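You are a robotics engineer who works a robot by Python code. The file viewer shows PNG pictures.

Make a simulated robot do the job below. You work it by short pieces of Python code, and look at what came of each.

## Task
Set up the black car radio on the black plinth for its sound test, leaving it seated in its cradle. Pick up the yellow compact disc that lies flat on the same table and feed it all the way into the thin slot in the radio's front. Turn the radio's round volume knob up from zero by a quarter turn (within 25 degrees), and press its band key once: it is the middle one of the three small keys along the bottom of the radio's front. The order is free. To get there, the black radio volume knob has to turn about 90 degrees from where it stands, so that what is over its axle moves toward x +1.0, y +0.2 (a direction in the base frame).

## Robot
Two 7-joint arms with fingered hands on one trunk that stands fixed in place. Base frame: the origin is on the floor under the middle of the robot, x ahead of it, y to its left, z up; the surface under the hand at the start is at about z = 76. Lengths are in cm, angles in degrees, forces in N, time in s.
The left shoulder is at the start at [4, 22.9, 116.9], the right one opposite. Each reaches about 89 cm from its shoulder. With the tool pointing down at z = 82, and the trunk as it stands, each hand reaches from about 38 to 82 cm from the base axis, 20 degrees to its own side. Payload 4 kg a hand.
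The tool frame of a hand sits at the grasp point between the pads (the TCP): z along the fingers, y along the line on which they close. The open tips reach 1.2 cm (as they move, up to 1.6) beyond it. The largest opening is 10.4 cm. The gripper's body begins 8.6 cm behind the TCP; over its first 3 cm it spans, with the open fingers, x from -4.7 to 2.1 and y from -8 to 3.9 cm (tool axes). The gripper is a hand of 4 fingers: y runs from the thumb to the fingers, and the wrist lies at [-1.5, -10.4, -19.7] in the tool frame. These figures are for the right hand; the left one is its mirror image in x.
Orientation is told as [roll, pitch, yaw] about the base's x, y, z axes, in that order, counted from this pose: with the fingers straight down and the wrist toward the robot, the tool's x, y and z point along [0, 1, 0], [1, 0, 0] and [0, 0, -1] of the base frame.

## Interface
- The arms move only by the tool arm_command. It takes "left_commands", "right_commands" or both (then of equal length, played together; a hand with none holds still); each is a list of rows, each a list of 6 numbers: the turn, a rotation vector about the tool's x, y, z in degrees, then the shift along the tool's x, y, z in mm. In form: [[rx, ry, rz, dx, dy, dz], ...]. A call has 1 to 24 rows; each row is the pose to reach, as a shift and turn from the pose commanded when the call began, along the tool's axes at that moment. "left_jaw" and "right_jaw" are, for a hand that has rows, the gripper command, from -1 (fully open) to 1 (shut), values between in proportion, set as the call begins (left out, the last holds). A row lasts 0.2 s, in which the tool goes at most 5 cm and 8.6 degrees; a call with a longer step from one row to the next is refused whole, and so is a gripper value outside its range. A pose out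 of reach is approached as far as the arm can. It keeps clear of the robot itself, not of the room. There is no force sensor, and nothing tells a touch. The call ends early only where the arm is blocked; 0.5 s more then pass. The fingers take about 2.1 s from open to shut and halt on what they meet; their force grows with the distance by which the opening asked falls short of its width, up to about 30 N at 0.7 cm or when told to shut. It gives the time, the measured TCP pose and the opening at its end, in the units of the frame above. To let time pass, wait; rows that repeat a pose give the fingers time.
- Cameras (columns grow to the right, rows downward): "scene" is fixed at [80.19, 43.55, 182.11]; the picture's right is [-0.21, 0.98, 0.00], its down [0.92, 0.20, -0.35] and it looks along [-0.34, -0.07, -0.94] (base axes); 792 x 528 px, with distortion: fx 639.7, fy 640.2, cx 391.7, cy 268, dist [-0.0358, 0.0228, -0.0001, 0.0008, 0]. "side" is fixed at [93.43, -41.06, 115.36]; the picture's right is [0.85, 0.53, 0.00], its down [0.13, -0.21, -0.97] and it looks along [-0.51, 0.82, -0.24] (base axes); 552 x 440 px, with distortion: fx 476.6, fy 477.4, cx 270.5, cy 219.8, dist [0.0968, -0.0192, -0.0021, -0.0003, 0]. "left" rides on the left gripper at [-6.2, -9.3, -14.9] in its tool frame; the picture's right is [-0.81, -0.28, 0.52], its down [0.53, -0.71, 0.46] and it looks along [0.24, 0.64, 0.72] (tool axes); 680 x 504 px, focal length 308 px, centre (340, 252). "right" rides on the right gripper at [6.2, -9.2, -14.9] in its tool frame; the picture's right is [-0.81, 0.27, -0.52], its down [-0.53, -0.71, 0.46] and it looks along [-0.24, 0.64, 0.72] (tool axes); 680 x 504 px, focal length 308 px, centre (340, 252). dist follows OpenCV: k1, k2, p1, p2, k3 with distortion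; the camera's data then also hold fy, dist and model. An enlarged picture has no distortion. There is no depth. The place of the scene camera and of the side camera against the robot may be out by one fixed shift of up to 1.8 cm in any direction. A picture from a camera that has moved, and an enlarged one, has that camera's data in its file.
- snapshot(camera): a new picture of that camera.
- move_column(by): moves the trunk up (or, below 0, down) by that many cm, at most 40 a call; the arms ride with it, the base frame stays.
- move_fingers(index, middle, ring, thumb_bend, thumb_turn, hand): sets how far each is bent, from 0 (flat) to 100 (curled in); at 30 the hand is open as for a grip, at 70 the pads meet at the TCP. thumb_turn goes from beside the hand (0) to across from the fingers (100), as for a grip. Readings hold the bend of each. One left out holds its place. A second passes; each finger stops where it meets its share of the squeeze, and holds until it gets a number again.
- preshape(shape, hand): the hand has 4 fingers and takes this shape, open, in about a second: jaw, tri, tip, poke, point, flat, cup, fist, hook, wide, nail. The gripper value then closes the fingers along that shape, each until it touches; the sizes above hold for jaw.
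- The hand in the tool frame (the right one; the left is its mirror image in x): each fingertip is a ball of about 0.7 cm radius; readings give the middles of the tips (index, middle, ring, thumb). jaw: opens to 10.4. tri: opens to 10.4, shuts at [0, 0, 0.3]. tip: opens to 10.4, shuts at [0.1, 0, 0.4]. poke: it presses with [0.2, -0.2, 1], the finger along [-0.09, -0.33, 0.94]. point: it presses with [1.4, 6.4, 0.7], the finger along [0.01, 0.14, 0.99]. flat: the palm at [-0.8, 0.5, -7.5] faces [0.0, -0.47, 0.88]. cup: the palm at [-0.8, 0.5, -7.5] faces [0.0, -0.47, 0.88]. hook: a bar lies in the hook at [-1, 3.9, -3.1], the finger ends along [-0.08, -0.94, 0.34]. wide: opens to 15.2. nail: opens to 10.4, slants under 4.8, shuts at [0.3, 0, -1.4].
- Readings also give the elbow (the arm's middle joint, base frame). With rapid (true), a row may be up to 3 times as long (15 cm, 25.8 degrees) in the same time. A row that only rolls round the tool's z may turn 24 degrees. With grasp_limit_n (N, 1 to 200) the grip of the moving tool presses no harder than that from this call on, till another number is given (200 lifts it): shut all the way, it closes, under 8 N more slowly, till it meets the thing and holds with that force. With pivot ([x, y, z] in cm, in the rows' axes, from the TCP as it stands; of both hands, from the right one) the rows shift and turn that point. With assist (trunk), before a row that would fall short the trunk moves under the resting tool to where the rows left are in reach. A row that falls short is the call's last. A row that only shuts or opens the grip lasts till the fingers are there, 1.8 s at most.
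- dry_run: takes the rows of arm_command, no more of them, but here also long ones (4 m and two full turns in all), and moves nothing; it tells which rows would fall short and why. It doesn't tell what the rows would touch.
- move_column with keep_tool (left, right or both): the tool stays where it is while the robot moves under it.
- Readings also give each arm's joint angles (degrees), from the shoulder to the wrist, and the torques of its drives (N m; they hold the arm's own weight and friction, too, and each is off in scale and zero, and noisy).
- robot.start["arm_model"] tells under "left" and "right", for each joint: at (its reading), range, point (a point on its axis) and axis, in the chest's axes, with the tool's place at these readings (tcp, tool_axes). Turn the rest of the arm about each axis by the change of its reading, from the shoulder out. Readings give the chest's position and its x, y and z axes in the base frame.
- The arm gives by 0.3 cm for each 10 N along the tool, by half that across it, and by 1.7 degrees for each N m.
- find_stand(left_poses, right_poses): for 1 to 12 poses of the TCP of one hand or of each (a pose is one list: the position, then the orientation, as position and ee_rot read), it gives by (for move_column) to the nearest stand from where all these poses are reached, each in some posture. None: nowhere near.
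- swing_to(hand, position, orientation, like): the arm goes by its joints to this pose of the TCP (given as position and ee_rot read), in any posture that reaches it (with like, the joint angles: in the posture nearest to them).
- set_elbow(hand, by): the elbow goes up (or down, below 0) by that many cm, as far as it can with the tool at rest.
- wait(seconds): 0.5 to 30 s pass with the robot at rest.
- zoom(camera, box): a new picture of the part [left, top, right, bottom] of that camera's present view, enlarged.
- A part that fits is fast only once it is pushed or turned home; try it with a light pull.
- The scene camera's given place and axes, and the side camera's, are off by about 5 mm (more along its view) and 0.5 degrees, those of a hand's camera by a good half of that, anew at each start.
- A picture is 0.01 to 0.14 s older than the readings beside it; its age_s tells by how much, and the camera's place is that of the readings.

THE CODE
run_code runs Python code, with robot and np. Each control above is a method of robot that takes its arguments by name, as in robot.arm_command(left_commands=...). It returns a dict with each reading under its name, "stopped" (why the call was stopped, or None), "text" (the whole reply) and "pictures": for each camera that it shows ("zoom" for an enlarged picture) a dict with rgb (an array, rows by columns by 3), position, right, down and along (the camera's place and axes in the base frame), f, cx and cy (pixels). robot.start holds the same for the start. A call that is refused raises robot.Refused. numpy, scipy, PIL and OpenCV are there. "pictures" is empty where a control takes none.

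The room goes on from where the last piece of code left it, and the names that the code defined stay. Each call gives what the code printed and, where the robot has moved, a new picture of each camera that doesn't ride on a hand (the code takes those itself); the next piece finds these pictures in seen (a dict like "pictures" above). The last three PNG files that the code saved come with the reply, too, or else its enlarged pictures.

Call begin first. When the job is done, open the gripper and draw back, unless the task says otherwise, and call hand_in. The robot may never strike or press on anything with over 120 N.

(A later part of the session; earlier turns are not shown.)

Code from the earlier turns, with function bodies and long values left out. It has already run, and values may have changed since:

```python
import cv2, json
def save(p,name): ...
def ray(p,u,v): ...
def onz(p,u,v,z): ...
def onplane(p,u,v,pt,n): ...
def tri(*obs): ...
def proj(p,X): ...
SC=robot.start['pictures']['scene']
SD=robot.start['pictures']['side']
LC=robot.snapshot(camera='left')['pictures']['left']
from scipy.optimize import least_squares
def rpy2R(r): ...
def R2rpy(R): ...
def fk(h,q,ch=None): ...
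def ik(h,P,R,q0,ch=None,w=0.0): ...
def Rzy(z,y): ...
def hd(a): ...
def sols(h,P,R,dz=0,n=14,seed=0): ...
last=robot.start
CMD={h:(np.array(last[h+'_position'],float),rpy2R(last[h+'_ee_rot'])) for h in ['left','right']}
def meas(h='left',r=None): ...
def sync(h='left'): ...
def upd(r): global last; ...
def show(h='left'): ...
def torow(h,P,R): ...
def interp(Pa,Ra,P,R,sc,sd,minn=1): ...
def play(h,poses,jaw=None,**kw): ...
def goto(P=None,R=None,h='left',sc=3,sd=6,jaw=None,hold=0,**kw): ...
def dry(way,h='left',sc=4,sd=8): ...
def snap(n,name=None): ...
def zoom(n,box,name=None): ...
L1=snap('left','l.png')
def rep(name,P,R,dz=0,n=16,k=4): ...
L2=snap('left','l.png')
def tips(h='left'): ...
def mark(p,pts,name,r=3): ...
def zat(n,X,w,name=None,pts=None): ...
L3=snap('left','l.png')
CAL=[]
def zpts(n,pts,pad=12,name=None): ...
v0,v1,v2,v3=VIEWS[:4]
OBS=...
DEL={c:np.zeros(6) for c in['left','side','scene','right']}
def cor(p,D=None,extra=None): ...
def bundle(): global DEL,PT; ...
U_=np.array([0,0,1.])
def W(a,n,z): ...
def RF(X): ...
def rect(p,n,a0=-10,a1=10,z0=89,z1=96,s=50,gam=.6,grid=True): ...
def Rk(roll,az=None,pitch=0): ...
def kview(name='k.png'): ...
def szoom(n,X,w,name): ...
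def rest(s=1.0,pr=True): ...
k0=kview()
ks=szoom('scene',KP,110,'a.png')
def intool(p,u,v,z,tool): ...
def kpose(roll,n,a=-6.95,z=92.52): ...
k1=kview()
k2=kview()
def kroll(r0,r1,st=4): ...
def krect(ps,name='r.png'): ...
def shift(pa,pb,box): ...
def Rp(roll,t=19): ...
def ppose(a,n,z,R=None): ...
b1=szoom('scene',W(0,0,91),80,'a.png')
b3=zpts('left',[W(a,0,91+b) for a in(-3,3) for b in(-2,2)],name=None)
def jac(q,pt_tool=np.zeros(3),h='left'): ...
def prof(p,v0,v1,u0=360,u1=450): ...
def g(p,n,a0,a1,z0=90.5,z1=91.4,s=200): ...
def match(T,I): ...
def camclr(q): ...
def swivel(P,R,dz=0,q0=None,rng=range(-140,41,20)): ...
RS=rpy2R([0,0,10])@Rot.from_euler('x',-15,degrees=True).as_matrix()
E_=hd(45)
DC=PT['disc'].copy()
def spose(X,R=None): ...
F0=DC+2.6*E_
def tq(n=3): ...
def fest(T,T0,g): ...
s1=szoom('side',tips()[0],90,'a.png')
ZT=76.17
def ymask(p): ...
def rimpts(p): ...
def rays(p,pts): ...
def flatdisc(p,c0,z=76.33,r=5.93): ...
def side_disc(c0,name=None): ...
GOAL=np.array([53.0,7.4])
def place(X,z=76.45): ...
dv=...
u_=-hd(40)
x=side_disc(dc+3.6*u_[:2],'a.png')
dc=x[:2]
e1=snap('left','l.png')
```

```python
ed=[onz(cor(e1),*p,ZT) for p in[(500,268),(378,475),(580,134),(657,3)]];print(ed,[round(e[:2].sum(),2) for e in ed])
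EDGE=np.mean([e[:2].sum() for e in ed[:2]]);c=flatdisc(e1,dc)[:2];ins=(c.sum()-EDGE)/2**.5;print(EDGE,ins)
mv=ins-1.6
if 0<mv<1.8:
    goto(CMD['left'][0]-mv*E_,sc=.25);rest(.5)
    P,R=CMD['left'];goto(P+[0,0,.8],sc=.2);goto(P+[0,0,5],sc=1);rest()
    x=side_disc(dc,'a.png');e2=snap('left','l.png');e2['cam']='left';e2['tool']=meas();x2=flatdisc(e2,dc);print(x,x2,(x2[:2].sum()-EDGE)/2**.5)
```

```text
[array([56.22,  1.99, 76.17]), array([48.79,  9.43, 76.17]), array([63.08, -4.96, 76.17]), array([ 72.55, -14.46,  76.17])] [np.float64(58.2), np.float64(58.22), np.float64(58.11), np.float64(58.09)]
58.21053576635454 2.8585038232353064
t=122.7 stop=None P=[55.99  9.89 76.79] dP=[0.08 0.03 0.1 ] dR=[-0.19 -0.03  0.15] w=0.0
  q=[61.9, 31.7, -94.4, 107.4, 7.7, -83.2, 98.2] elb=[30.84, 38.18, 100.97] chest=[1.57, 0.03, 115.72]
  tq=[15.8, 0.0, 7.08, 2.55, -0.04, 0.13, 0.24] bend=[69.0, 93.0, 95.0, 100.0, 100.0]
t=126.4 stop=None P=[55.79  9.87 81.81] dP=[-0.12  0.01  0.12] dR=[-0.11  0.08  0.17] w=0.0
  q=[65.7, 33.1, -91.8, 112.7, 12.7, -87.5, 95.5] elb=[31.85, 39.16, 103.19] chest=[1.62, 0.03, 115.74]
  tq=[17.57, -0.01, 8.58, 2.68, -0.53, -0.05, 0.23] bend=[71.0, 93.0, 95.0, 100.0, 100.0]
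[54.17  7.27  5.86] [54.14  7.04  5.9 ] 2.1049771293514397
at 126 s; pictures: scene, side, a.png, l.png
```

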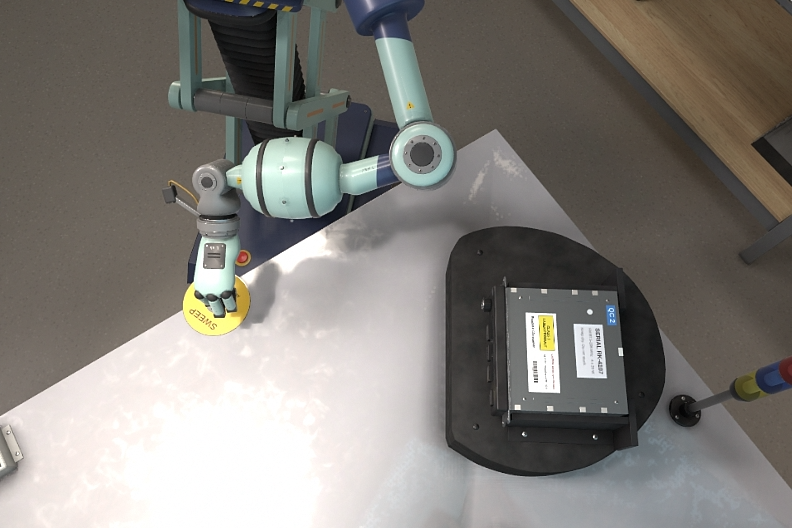

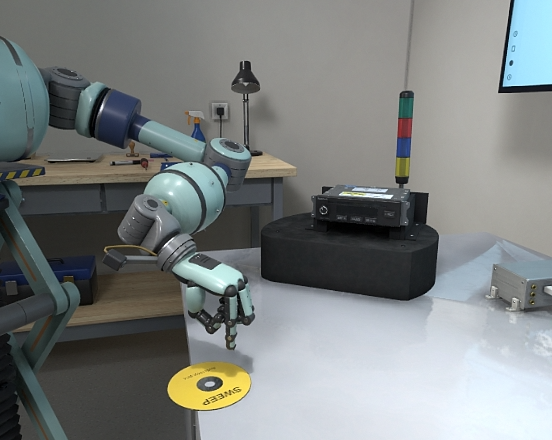

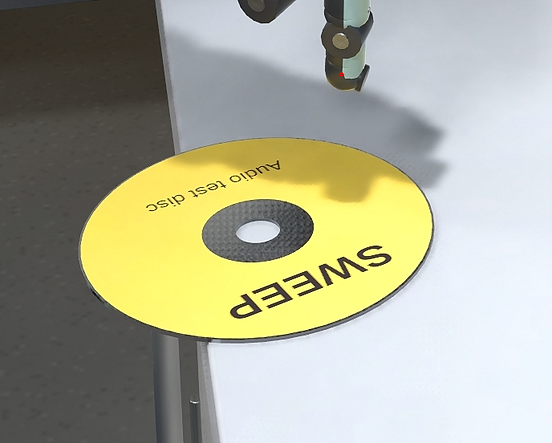

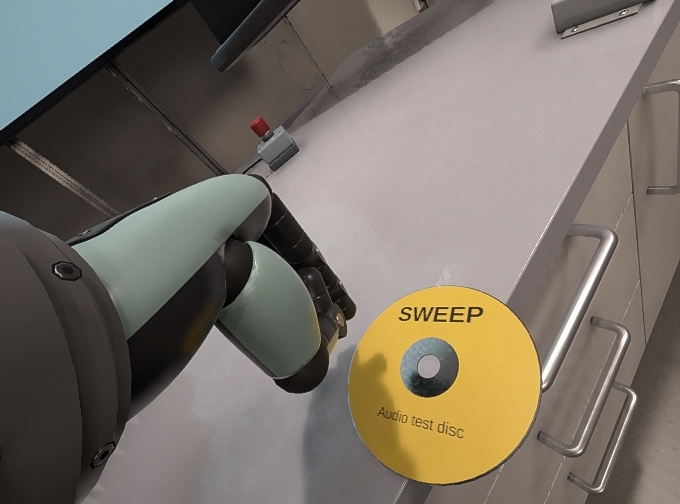

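```python
dcs=szoom('side',np.r_[54.15,7.1,76.3],130,'a.png')
P,R=CMD['left'];goto(P+[0,0,14],sc=3);upd(robot.preshape(shape='tri',hand='left'));goto(jaw=0.3,hold=6)
DC2=np.array([54.15,7.1,76.0]);PAZ=35;RPI=Rk(90,PAZ)
Pt=DC2-10*hd(PAZ)+[0,0,14]
q,e=ik('left',Pt-[1.5,0,-.6],RPI,np.array([95,-8,-135,90,60,-88,-30.]),w=0.01);print(q,e,camclr(q))
q0=np.array(last['left_joint angles'])
for s in np.linspace(0,1,6):
    qq=q0+(q-q0)*s;p,T,pts=fk('left',qq);print(p.round(),pts[3].round(),pts[5].round(),camclr(qq))
r=upd(robot.swing_to(hand='left',position=[float(v) for v in Pt],orientation=[float(v) for v in R2rpy(RPI)],like=[float(v) for v in q]))
CMD['left']=(Pt,RPI);rest()
dcz=szoom('scene',DC2,130,'b.png')
def hsnap(name='l.png'):
    p=snap('left',name);p['cam']='left';p['tool']=meas();return p
e3=hsnap()
```

```text
[ 100.39  -13.93 -125.79  104.44   67.15  -98.64  -23.31] 0.006152714249318156 (7.3, 5.5)
[55. 10. 98.] [ 34.  40. 111.] [ 39.   9. 114.] (5.8, -7.1)
[51.  6. 94.] [ 36.  35. 113.] [ 38.   3. 112.] (7.2, -5.7)
[48.  3. 91.] [ 38.  29. 115.] [ 36.  -2. 110.] (8.5, -3.3)
[45.  2. 90.] [ 39.  23. 117.] [ 33.  -6. 107.] (9.1, -0.3)
[44.  2. 90.] [ 38.  18. 119.] [ 31.  -9. 104.] (8.7, 2.8)
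[44.  1. 91.] [ 37.  12. 121.] [ 29. -11. 101.] (7.3, 5.5)
t=136.0 stop=None P=[45.88  1.34 89.99] dP=[-0.08 -0.02 -0.01] dR=[ 0.1  -0.01 -0.2 ] w=3.79
  q=[84.9, -4.5, -111.8, 105.3, 49.7, -116.5, -34.4] elb=[37.75, 17.33, 111.81] chest=[1.61, -0.03, 115.73]
  tq=[16.97, -1.08, 7.91, 0.23, -0.15, -0.74, 0.16] bend=[56.0, 56.0, 95.0, 56.0, 100.0]
at 136 s; pictures: scene, side, a.png, b.png, l.png
```

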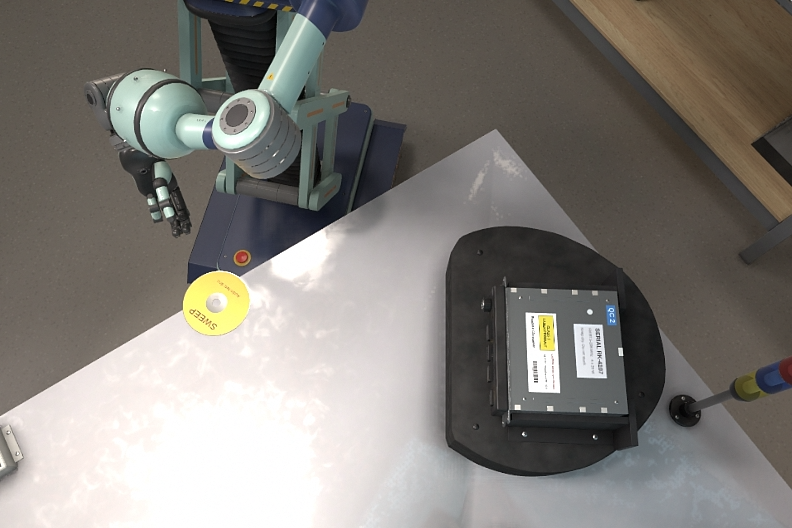

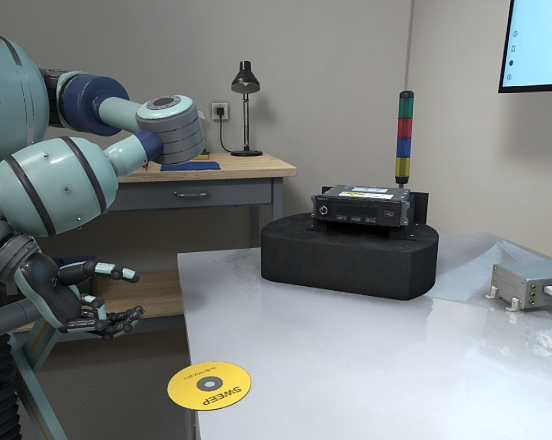

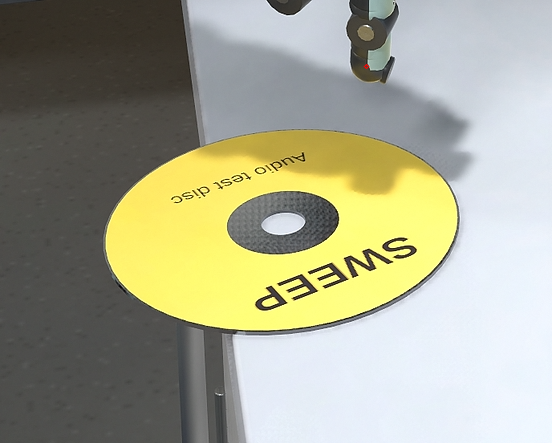

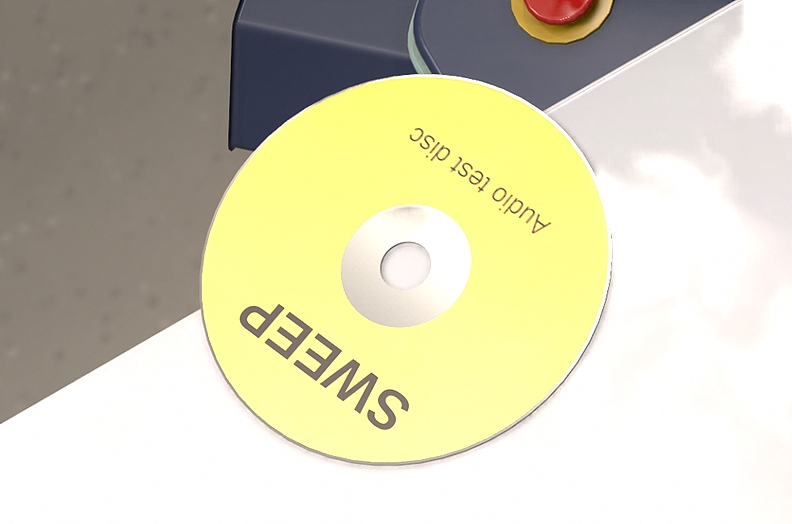

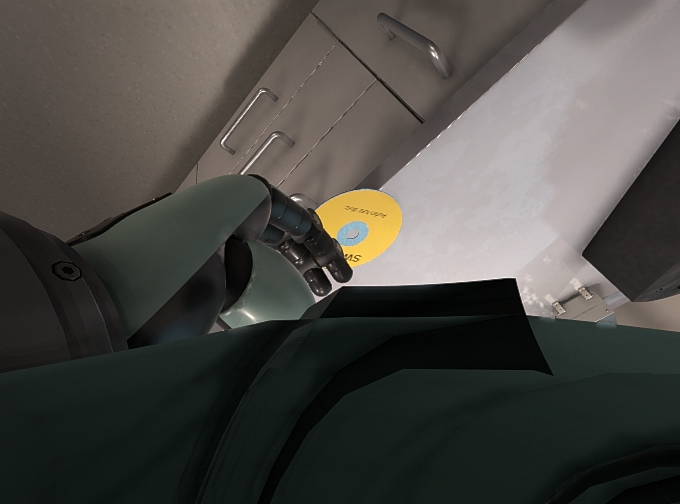

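```python
upd(robot.set_elbow(hand='left',by=7));show();print(camclr(last['left_joint angles']))
PIN=DC2-4.2*hd(38)-0.38*hd(PAZ)
t=dry([(PIN-6.5*hd(PAZ),RPI),(PIN,RPI),(PIN+[0,0,8],RPI)])
if 'every row' in t:
    goto(PIN-6.5*hd(PAZ)+[0,0,6],sc=2);rest();e4=hsnap('l0.png')
    goto(PIN-6.5*hd(PAZ),sc=2);rest();print(camclr(last['left_joint angles']))
    e5=hsnap();es5=szoom('side',PIN-2*hd(PAZ),150,'a.png');T5=tips();print(T5)
```

```text
t=137.2 stop=None P=[45.89  1.37 89.99] dP=[-0.07  0.01 -0.01] dR=[ 0.18 -0.08 -0.1 ] w=3.78
  q=[97.0, -10.2, -121.0, 105.6, 62.7, -105.0, -26.2] elb=[37.24, 14.12, 118.02] chest=[1.59, -0.03, 115.35]
  tq=[16.71, 1.17, 7.46, -1.23, -0.17, -0.81, 0.14] bend=[56.0, 56.0, 95.0, 56.0, 100.0]
(6.7, 6.2)
every row is in reach
left fingertips at the last pose, as now bent (base frame): [[50.4, 5.2, 81.4], [51.4, 3.8, 81.4], [47.5, -0.9, 84.7], [50.8, 4.5, 86.6]]
t=139.6 stop=None P=[45.26  0.44 81.91] dP=[ 0.06 -0.13 -0.09] dR=[ 0.  -0.  -0.4] w=3.78
  q=[75.9, -7.5, -117.9, 96.8, 42.5, -112.4, -33.2] elb=[36.27, 15.88, 106.0] chest=[1.59, -0.12, 115.69]
  tq=[16.48, -2.55, 7.64, 0.99, -0.11, -0.72, 0.19] bend=[56.0, 56.0, 95.0, 56.0, 100.0]
t=141.7 stop=None P=[45.12  0.57 75.97] dP=[-0.08  0.   -0.03] dR=[ 0.1  -0.01 -0.2 ] w=3.78
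  q=[63.1, -5.7, -115.3, 88.5, 28.0, -111.6, -39.9] elb=[33.66, 16.69, 99.03] chest=[1.6, -0.0, 115.75]
  tq=[15.83, -4.69, 6.99, 1.96, -0.22, -0.7, 0.19] bend=[56.0, 56.0, 95.0, 56.0, 100.0]
(4.9, 7.7)
[[44.95  1.45 73.35]
 [45.96  0.1  73.32]
 [42.06 -4.59 76.67]
 [45.31  0.75 78.53]]
at 142 s; pictures: scene, side, l0.png, l.png, a.png
```

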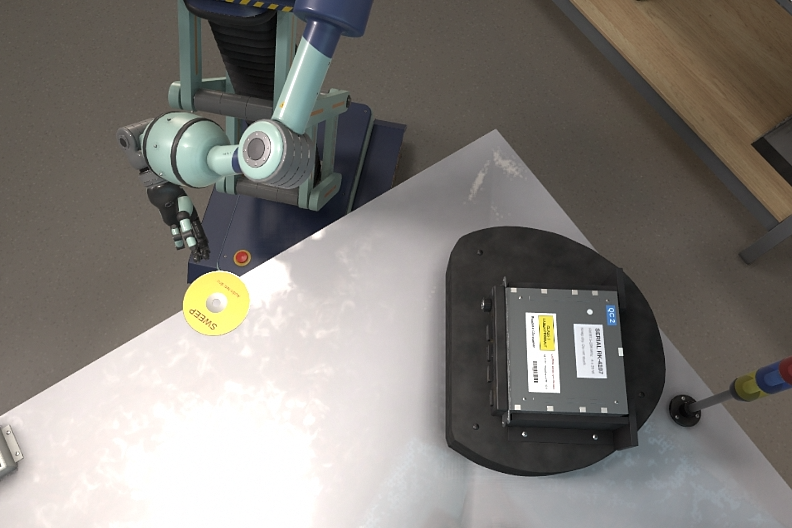

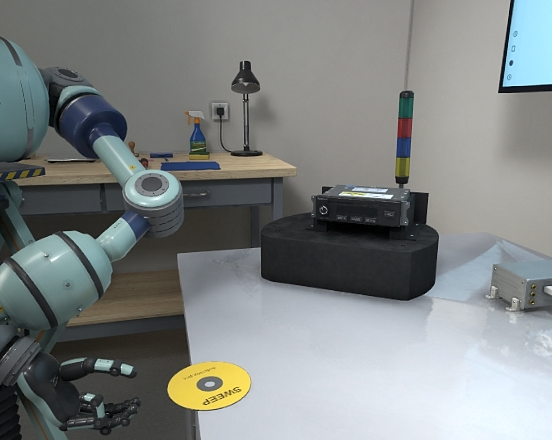

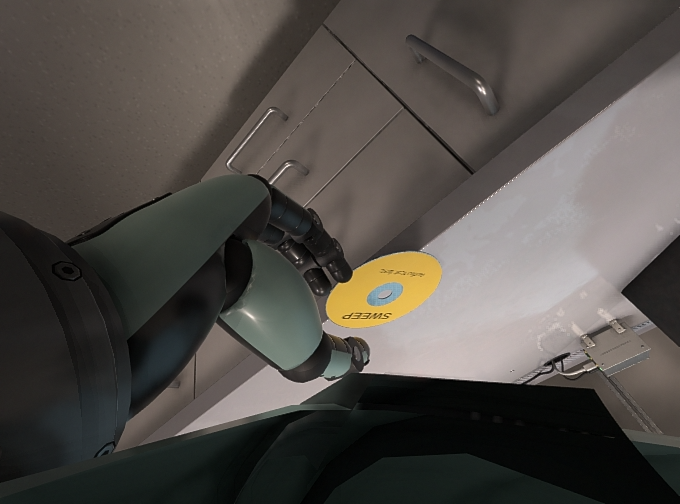

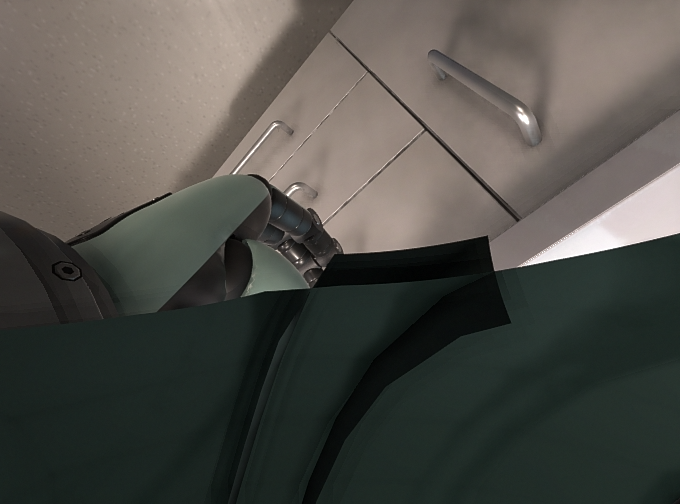

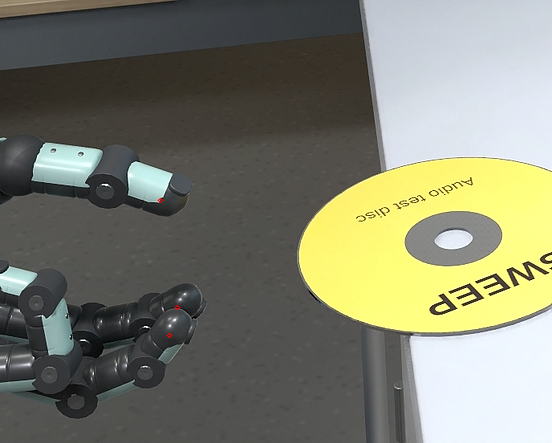

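```python
upd(robot.set_elbow(hand='left',by=10));rest();print(camclr(last['left_joint angles']))
e5=hsnap();T5=tips()
e5z=zpts('left',np.vstack([T5[[0,1,3]],DC2+[6,0,0],DC2+[0,6,0],DC2-[6,0,0],DC2-[0,6,0]]),name='lz.png')
es5=szoom('side',PIN-2*hd(PAZ),150,None);save(es5,'a.png')
ec5=szoom('scene',PIN-2*hd(PAZ),150,None);save(ec5,'b.png')
```

```text
t=144.1 stop=None P=[45.12  0.56 75.97] dP=[-0.08 -0.01 -0.03] dR=[ 0.2 -0.  -0.1] w=3.78
  q=[82.8, -19.8, -137.6, 88.8, 57.4, -94.2, -20.6] elb=[35.28, 9.72, 109.31] chest=[1.69, -0.05, 115.57]
  tq=[16.07, -1.81, 6.03, -0.53, -0.02, -0.79, 0.17] bend=[56.0, 56.0, 95.0, 56.0, 100.0]
(7.7, 4.9)
at 144 s; pictures: scene, side, lz.png, a.png, b.png
```

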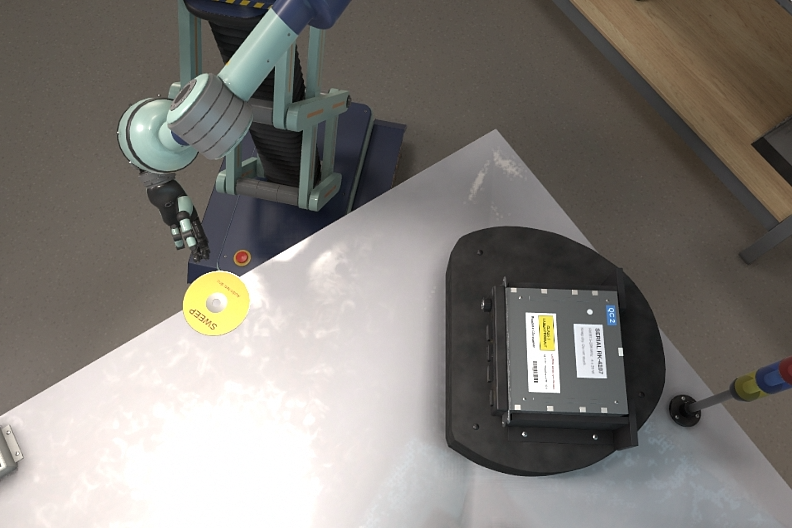

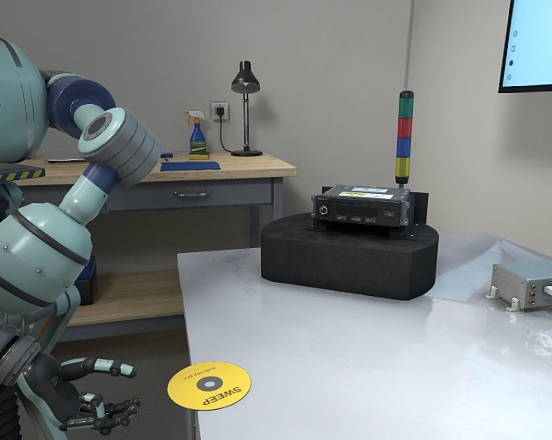

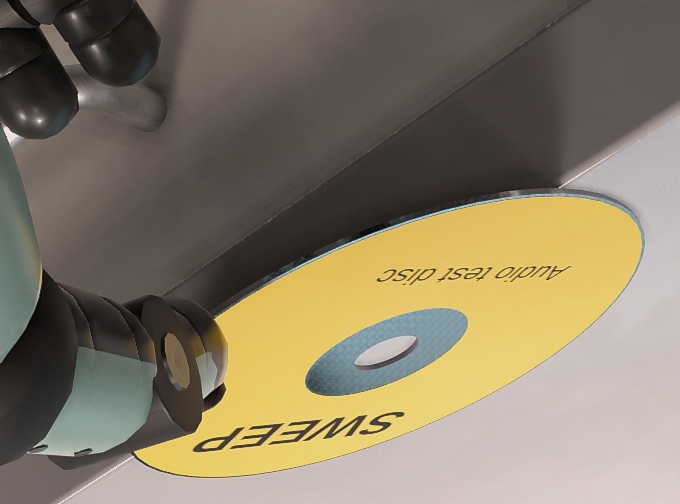

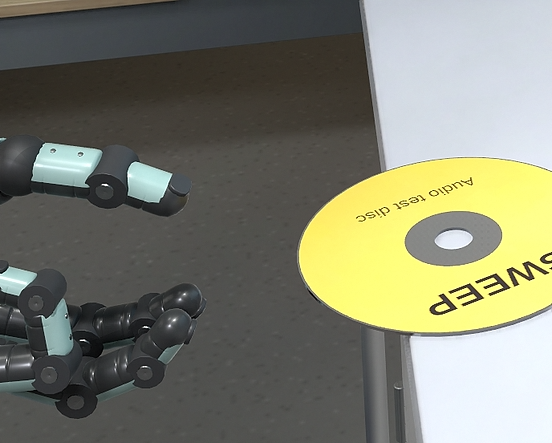

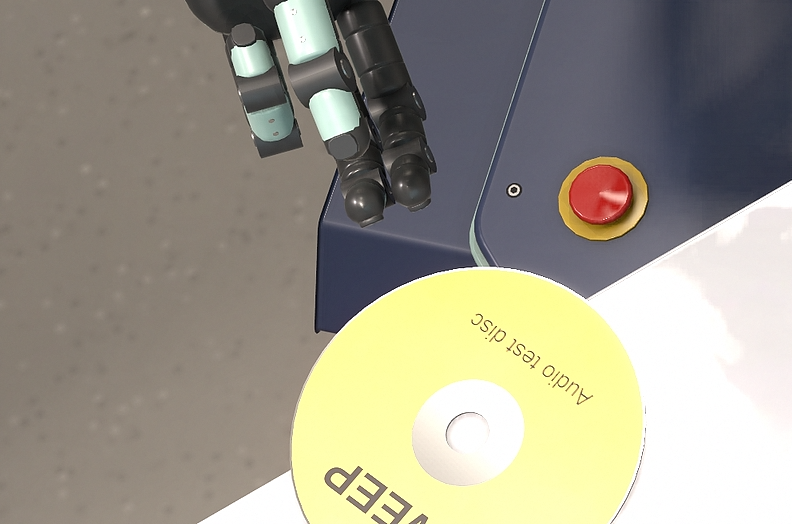

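```python
DEL_old={k:v.copy() for k,v in DEL.items()};PT_old=dict(PT)
OBS['disc2']=[(e5z,386,353),(e2,428,366),(e4,385,293.5),(dcs,283,222),(dcz,406,266),(es5,453.5,238),(ec5,468,433)]
OBS['K']=OBS['K'][:6]+[(k0,327,255),(k1,330,251.5)]
OBS['SB']=OBS['SB'][:6]+[(k0,537,352),(k1,545,347),(k2,542,355)]
OBS['ST']=OBS['ST'][:6]+[(k0,394,470),(k1,402,469),(k2,396,479)]
OBS['y3']=OBS['y3'][:2]
Wv=lambda a:W(*a)
Rk0=k0['tool'][1];Rb=b3['tool'][1];R5=meas()[1]
FIX=[(k0,Wv([-4.82,-2.87,91.15]),272,100,Rk0),(k0,Wv([-4.41,-2.81,92.87]),207,143,Rk0),(ks,Wv([-4.41,-2.81,92.87]),292,373,Rk0),(ks,Wv([-9.16,-2.98,93.13]),295,161,Rk0),
     (b3,Wv([.28,-1.05,91.04]),267,180,Rb),(b1,Wv([.28,-1.05,91.04]),297,277,Rb),(s1,np.array([68.68,18.8,76.77]),281,220,RS),
     (e5z,T5[0],121,48,R5),(e5z,T5[1],39,100,R5),(es5,T5[0],186,299,R5),(es5,T5[1],176,325,R5),(es5,T5[3],171,198,R5),(ec5,T5[0],411,187,R5),(ec5,T5[1],365,201,R5)]
LOOSE=[v0,v1,v2,v3,L1,L2,L3,CAL[0][2],LC]
def bundle(vb=True):
    global DEL,PT,TOFF
    names=list(OBS);X0=np.array([tri(*[(cor(p),u,v) for p,u,v in OBS[n]])[0] for n in names])
    hv=[]
    for o in [o for n in names for o in OBS[n]]+FIX:
        if o[0]['cam']=='left' and not any(o[0] is v for v in hv):hv.append(o[0])
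    idx={id(v):i for i,v in enumerate(hv)}
    sg=np.array([[.15,.15,.15,.2,.2,.2] if any(v is l for l in LOOSE) else [.04,.04,.04,.08,.08,.08] for v in hv])
    def un(x): return {'left':x[:6],'side':x[6:12],'scene':x[12:18],'right':np.zeros(6)},x[18:21],x[21:21+6*len(hv)].reshape(-1,6),x[21+6*len(hv):].reshape(-1,3)
    def f(x,vb=False):
        D,to,E,X=un(x);r=[];cache={}
        def C(p):
            if id(p) not in cache:cache[id(p)]=cor(p,D,E[idx[id(p)]] if id(p) in idx else None)
            return cache[id(p)]
        for n,Xi in zip(names,X):
            e=[(proj(C(p),Xi)[0]-[u,v])/(1.2 if p['f']>700 else .7) for p,u,v in OBS[n]];r+=e
            if vb:print(n,Xi,np.linalg.norm(e,axis=1).round(1))
        for p,Xi,u,v,R in FIX:
            e=(proj(cor(p,D),Xi+R@to)[0]-[u,v])/3.5;r.append(e)
            if vb:print('fix',p['cam'],e*3.5)
        r+=[D['left']/[.3,.3,.3,.3,.3,.3],D['side']/[1.2,1.2,1.2,.5,.5,.5],D['scene']/[1.2,1.2,1.2,.5,.5,.5],(E/sg).ravel(),to/[.1,.1,.2]]
        return np.concatenate(r)
    s=least_squares(f,np.r_[DEL['left'],DEL['side'],DEL['scene'],np.zeros(3+6*len(hv)),X0.ravel()],loss='soft_l1',f_scale=2,max_nfev=15)
    f(s.x,vb);DEL,TOFF,E,X=un(s.x);PT=dict(zip(names,X));print(DEL,TOFF);print(E)
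bundle()
```

```text
K [49.92 51.93 92.56] [0.7 1.  0.6 0.4 0.7 1.4 0.6 0.7]
SB [46.21 54.32 90.62] [0.2 0.3 0.2 0.8 1.3 0.9 0.6 0.4 0.3]
ST [46.23 54.31 94.61] [0.4 0.6 0.8 1.4 0.2 1.1 0.5 1.2 0.9]
band [56.66 54.05 91.  ] [0.5 0.9 1.9 0.5 1.1]
eject [63.5  55.07 92.64] [0.3 1.2 1.2 0.6 0.7]
seek [53.6  53.49 90.98] [0.1 0.6 0.8 1.1 0.7]
mute [59.75 54.49 91.02] [0.4 1.3 0.5 0.1 1. ]
dot [48.73 67.15 95.07] [0.1 0.4 0.3 0.3]
tsl [48.58 57.01 95.03] [0.3 0.4 0.2]
tsr [63.1  59.48 94.99] [0.1 0.1 0.1]
pl [67.1  54.38 86.56] [0.5 0.3 1.  0.7 0.7]
y1 [50.75 59.85 95.06] [1.  1.  0.2]
y2 [50.36 62.17 94.95] [1.3 0.9 0.9]
y3 [55.79 62.91 94.89] [0.5 0.5]
y4 [55.82 60.74 94.98] [1.1 1.1 0.1]
disc [66.83 16.75 76.08] [0.4 0.1 0.4 0.1 0.4 0.3 0.1]
disc2 [53.99  7.05 76.08] [0.1 0.8 1.6 0.5 0.4 0.4 0.4]
fix left [1.98 1.79]
fix left [1.03 1.25]
fix scene [1.93 1.88]
fix scene [-6.95 -5.74]
fix left [-14.13  -5.11]
fix scene [2.   4.53]
fix side [ 0.27 -4.19]
fix left [1.65 1.23]
fix left [4.75 0.46]
fix side [-0.94 -0.89]
fix side [1.28 0.19]
fix side [-2.41 -6.95]
fix scene [ 1.48 -0.26]
fix scene [2.91 4.64]
{'left': array([ 0.16,  0.03, -0.14, -0.01,  0.01,  0.18]), 'side': array([ 0.67, -0.26, -0.06,  0.1 ,  0.06,  0.05]), 'scene': array([ 0.53,  0.03, -1.98,  0.36,  0.25,  0.36]), 'right': array([0., 0., 0., 0., 0., 0.])} [-0.02 -0.08  0.  ]
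[[-0.09  0.17 -0.04 -0.16 -0.    0.09]
 [-0.01 -0.08 -0.06  0.08 -0.01 -0.02]
 [ 0.09 -0.   -0.04 -0.06 -0.04 -0.  ]
 [-0.06 -0.02 -0.03  0.01 -0.02  0.02]
 [ 0.01 -0.02  0.01  0.03  0.01 -0.03]
 [-0.03  0.03 -0.02 -0.05 -0.03  0.04]
 [ 0.03 -0.03  0.01  0.05  0.04 -0.01]
 [-0.05 -0.04  0.02  0.07 -0.11 -0.07]
 [-0.01 -0.02  0.01  0.04 -0.03 -0.01]
 [-0.07 -0.07  0.04  0.11 -0.1  -0.  ]
 [ 0.   -0.04  0.01  0.05  0.   -0.01]
 [ 0.   -0.04  0.01  0.05  0.   -0.01]
 [ 0.   -0.01  0.    0.02  0.   -0.  ]
 [-0.01  0.02 -0.   -0.03 -0.02  0.02]
 [ 0.02  0.02 -0.01 -0.05  0.05  0.  ]
 [ 0.    0.    0.    0.   -0.    0.  ]]
at 144 s; pictures: none, as the robot has not moved
```

```python
O_=np.array([*PT['band'][:2],0]);DC2=np.array([*PT['disc2'][:2],76.0])
ed=[onz(cor(e1),*p,75.92) for p in[(500,268),(378,475)]];print([e[:2].sum() for e in ed])
PIN=DC2-4.2*hd(38)-0.38*hd(PAZ)
goto(PIN-5*hd(PAZ),jaw=0.52,sc=1,hold=3)
goto(PIN,sc=.6);rest();print(tips(),camclr(last['left_joint angles']))
p=hsnap();z=zpts('left',np.vstack([tips()[[0,1,3]],DC2+[3,0,0],DC2+[0,6,0],DC2-[6,0,0],DC2-[0,6,0]]),name='l.png')
szoom('side',PIN+1*hd(PAZ),130,'a.png');szoom('scene',PIN+1*hd(PAZ),130,'b.png');
```

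```text
[np.float64(57.93396977774234), np.float64(58.00482346316298)]
t=148.5 stop=None P=[50.41  4.35 76.14] dP=[0.04 0.1  0.14] dR=[ 0.1  -0.02 -0.2 ] w=2.72
  q=[74.4, -4.3, -124.9, 87.6, 38.7, -99.6, -35.4] elb=[36.48, 17.6, 104.74] chest=[1.56, 0.03, 115.76]
  tq=[17.82, -2.91, 6.94, 0.43, -0.17, -0.73, 0.2] bend=[60.0, 61.0, 95.0, 60.0, 100.0]
[[50.26  5.19 74.08]
 [51.09  3.84 74.1 ]
 [47.35 -0.81 76.84]
 [50.66  4.52 78.08]] (6.1, 6.8)
at 149 s; pictures: scene, side, l.png, a.png, b.png
```

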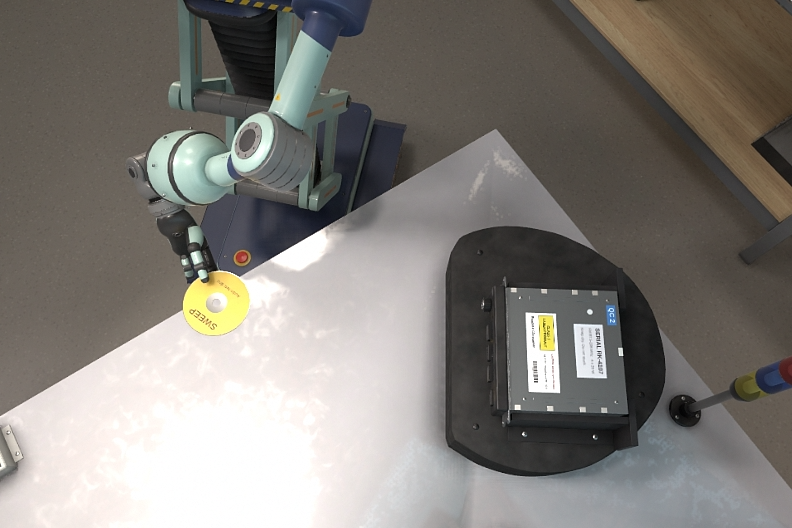

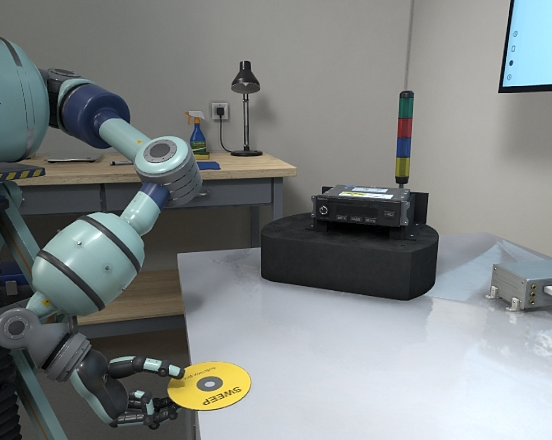

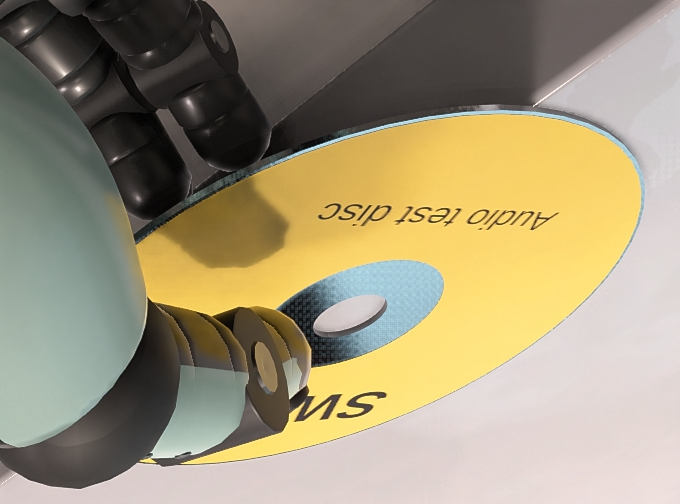

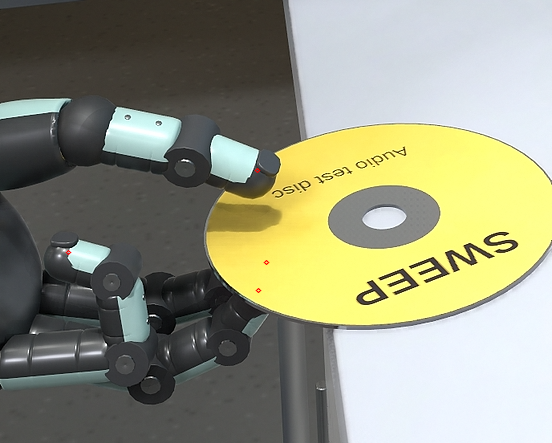

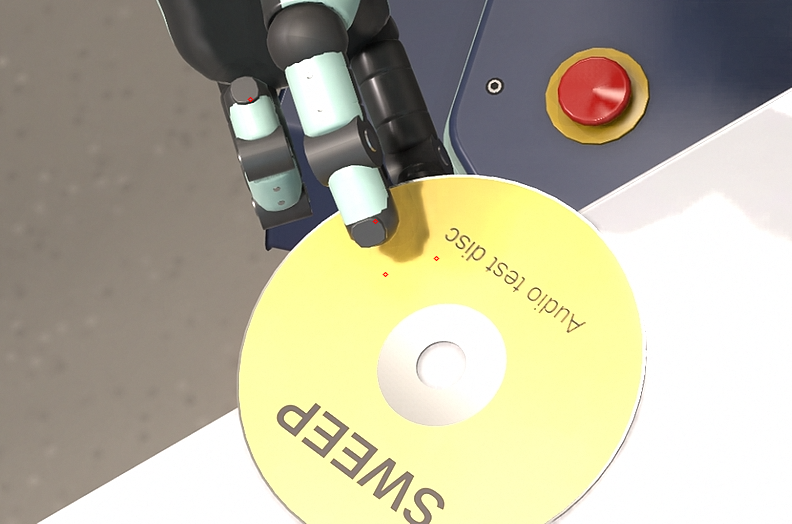

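```python
goto(jaw=0.8,hold=4,grasp_limit_n=15);goto(jaw=1,hold=6);rest();print(last['left_fingertips'])
z=zpts('left',np.vstack([tips()[[0,1,3]],DC2+[3,0,0],DC2+[0,6,0],DC2-[6,0,0],DC2-[0,6,0]]),name='l.png')
szoom('side',PIN+3*hd(PAZ),130,'a.png');szoom('scene',PIN+3*hd(PAZ),130,'b.png');
```

```text
t=153.4 stop=None P=[50.41  4.36 76.14] dP=[0.04 0.11 0.14] dR=[ 0.1   0.01 -0.2 ] w=0.0
  q=[74.4, -4.3, -124.9, 87.6, 38.7, -99.6, -35.4] elb=[36.48, 17.6, 104.74] chest=[1.56, 0.02, 115.76]
  tq=[17.67, -2.6, 6.71, 0.65, -0.23, -0.74, 0.13] bend=[70.0, 71.0, 100.0, 71.0, 100.0]
[[-1.01, 0.38, 0.4], [1.04, 0.52, 0.39], [2.47, -0.53, -6.6], [0.0, -0.62, 0.31]]
at 153 s; pictures: scene, side, l.png, a.png, b.png
```

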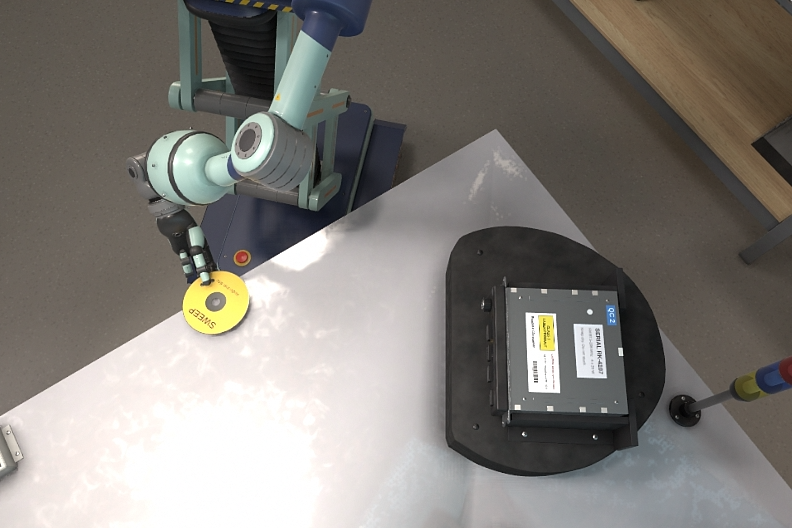

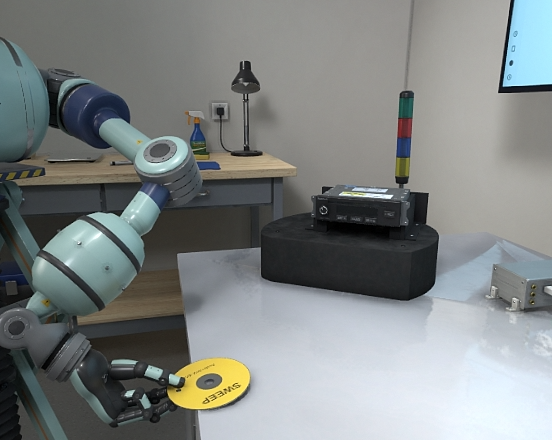

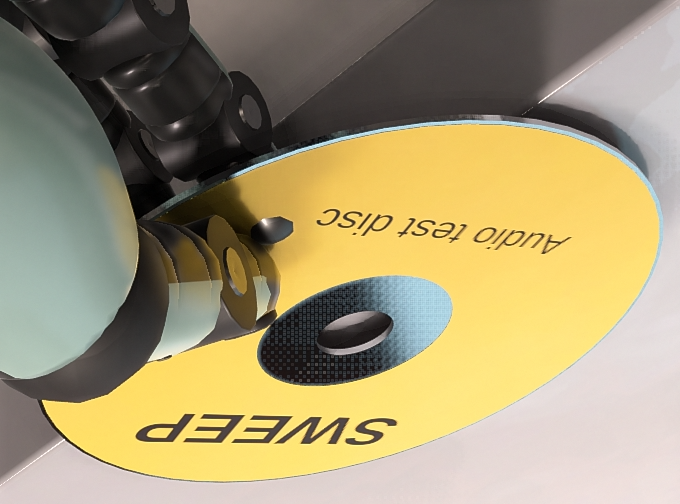

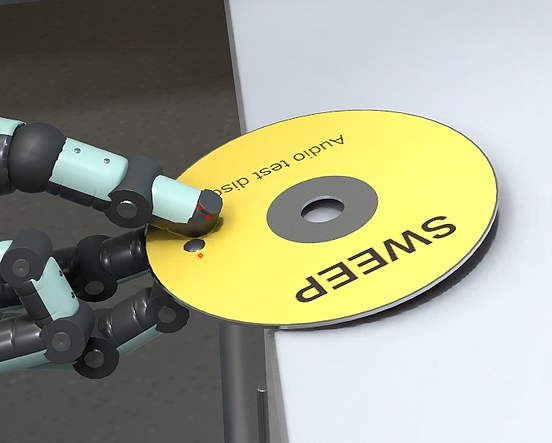

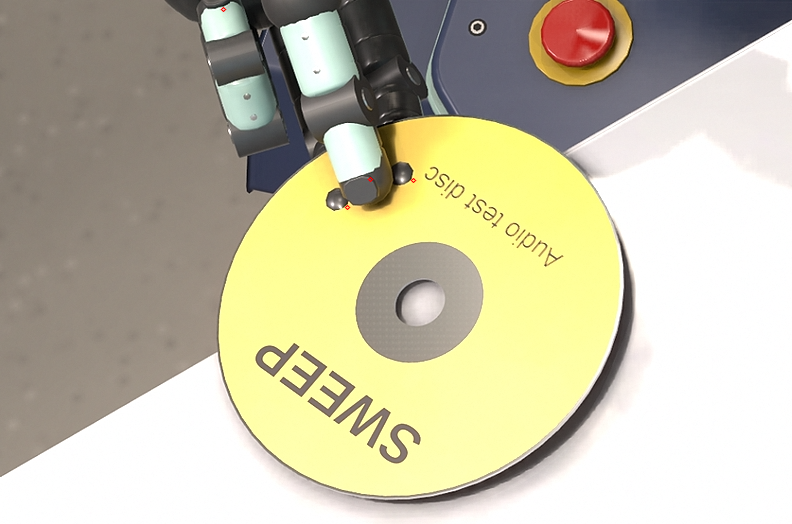

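```python
goto(jaw=1,hold=4,grasp_limit_n=9);rest(.5);print(last['left_fingertips'])
P,R=CMD['left'];goto(P+[0,0,2.0]+1.0*E_*0,sc=.4);rest();print(last['left_fingertips'])
def edgepts(p):
    # sub-pixel outline of the yellow label
    im=np.asarray(p['rgb']).astype('float32');y=(im[...,0]+im[...,1])/2-im[...,2]
    m=cv2.morphologyEx(ymask(p),cv2.MORPH_OPEN,np.ones((3,3),'uint8'))
    cs,_=cv2.findContours(m,cv2.RETR_EXTERNAL,cv2.CHAIN_APPROX_NONE)
    cs=[c[:,0] for c in cs if cv2.contourArea(c)>400]
    if not cs:return np.zeros((0,2))
    pts=np.vstack(cs).astype(float);H,Wd=m.shape
    pts=pts[(pts[:,0]>3)&(pts[:,1]>3)&(pts[:,0]<Wd-4)&(pts[:,1]<H-4)]
    ms=cv2.GaussianBlur(m.astype('float32'),(0,0),2);gx=cv2.Sobel(ms,-1,1,0);gy=cv2.Sobel(ms,-1,0,1)
    i=pts.astype(int);n=-np.stack([gx[i[:,1],i[:,0]],gy[i[:,1],i[:,0]]],1);n/=np.linalg.norm(n,axis=1,keepdims=True)+1e-9
    s=np.arange(-4,4.01,.25);S=(pts[:,None]+n[:,None]*s[None,:,None]).astype('float32')
    v=cv2.remap(y,S[...,0],S[...,1],cv2.INTER_LINEAR);mid=(v[:,:3].mean(1)+v[:,-3:].mean(1))/2
    k=(v>mid[:,None]).sum(1);off=s[0]+(k-.5)*.25
    return (pts+n*off[:,None])[::2]
def circ(c,nv,r,m=720):
    nv=nv/np.linalg.norm(nv);a=np.cross(nv,[0,1,0]);a/=np.linalg.norm(a);b=np.cross(nv,a);t=np.linspace(0,2*np.pi,m,endpoint=False)
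    return c+r*(np.cos(t)[:,None]*a+np.sin(t)[:,None]*b)
def fitdisc(ps,c0,n0,r=None,r0=5.87,pr=True):
    data=[]
    for p in ps:
        e=edgepts(p)
        if len(e):o,d=rays(p,e);o2,dx=rays(p,e+[1,0]);o2,dy=rays(p,e+[0,1]);data.append((o,d,dx,dy))
    def f(x):
        c=x[:3];nv=np.array([x[3],x[4],1.]);nv/=np.linalg.norm(nv);rr=x[5] if r is None else r;out=[]
        for o,d,dx,dy in data:
            def g(d):return np.linalg.norm(o+d*(((c-o)@nv)/(d@nv))[:,None]-c,axis=1)-rr
            g0=g(d);out.append(g0/np.hypot(g(dx)-g0,g(dy)-g0))
        return np.concatenate(out+[[(x[5]-r0)*.01]])
    x=np.r_[c0,n0[0]/n0[2],n0[1]/n0[2],r0]
    for fs in[8,2,.6]:x=least_squares(f,x,loss='cauchy',f_scale=fs).x
    nv=np.array([x[3],x[4],1.]);nv/=np.linalg.norm(nv)
    if pr:print('disc c',x[:3],'n',nv.round(3).tolist(),'r',round(x[5],3),'inl',round(float((np.abs(f(x))<1).mean()),2))
    return x[:3],nv
print('flat check');fitdisc([e5z,dcs,dcz,e2],DC2,U_)
for p in[e5z,dcs,e2]:fitdisc([p],DC2,U_,r=5.87)
def discviews(c):
    rim=circ(c,U_,6.3,12)
    return [zpts('left',rim,name='l.png'),szoom('side',c,130,'a.png'),szoom('scene',c,130,'b.png')]
c0=meas()[0]+4.6*hd(37)+[0,0,.5];dv1=discviews(c0)
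c,nv=fitdisc(dv1,c0,U_);c1,n1=fitdisc(dv1[:1],c,nv,r=5.87)
P,R=meas();print('tool',R.T@(c-P),R.T@nv,R.T@(c1-P),R.T@n1)
```

```text
t=155.0 stop=None P=[50.4   4.35 76.14] dP=[0.03 0.1  0.14] dR=[ 0.1   0.01 -0.3 ] w=0.0
  q=[74.4, -4.3, -124.9, 87.6, 38.7, -99.6, -35.4] elb=[36.48, 17.6, 104.74] chest=[1.56, 0.02, 115.76]
  tq=[17.83, -2.73, 6.76, 0.5, -0.21, -0.7, 0.19] bend=[70.0, 70.0, 100.0, 70.0, 100.0]
[[-0.77, 0.51, 0.41], [0.88, 0.53, 0.38], [2.5, -0.28, -6.63], [-0.05, -0.72, 0.3]]
t=157.3 stop=None P=[50.31  4.23 77.89] dP=[-0.06 -0.02 -0.11] dR=[ 0.   0.  -0.2] w=0.0
  q=[72.2, -1.1, -118.4, 90.6, 34.1, -104.6, -39.9] elb=[36.35, 19.25, 104.01] chest=[1.56, 0.02, 115.81]
  tq=[17.69, -3.03, 7.45, 0.93, -0.23, -0.68, 0.15] bend=[70.0, 70.0, 100.0, 70.0, 100.0]
[[-0.77, 0.51, 0.41], [0.88, 0.53, 0.38], [2.5, -0.28, -6.63], [0.03, -0.63, 0.31]]
flat check
disc c [53.99  7.05 76.11] n [0.002, -0.001, 1.0] r 5.908 inl 0.67
disc c [53.91  7.01 76.14] n [0.001, -0.003, 1.0] r 5.87 inl 0.73
disc c [54.18  6.81 76.32] n [0.0, -0.003, 1.0] r 5.87 inl 0.57
disc c [54.03  6.97 76.18] n [-0.001, 0.003, 1.0] r 5.87 inl 1.0
disc c [53.88  6.91 78.38] n [-0.031, -0.072, 0.997] r 5.912 inl 0.51
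disc c [53.77  6.88 78.43] n [-0.032, -0.074, 0.997] r 5.87 inl 0.44
tool [-0.16 -0.49  4.46] [ 0.04 -1.   -0.07] [-0.2  -0.54  4.36] [ 0.04 -1.   -0.07]
at 157 s; pictures: scene, side, l.png, a.png, b.png
```

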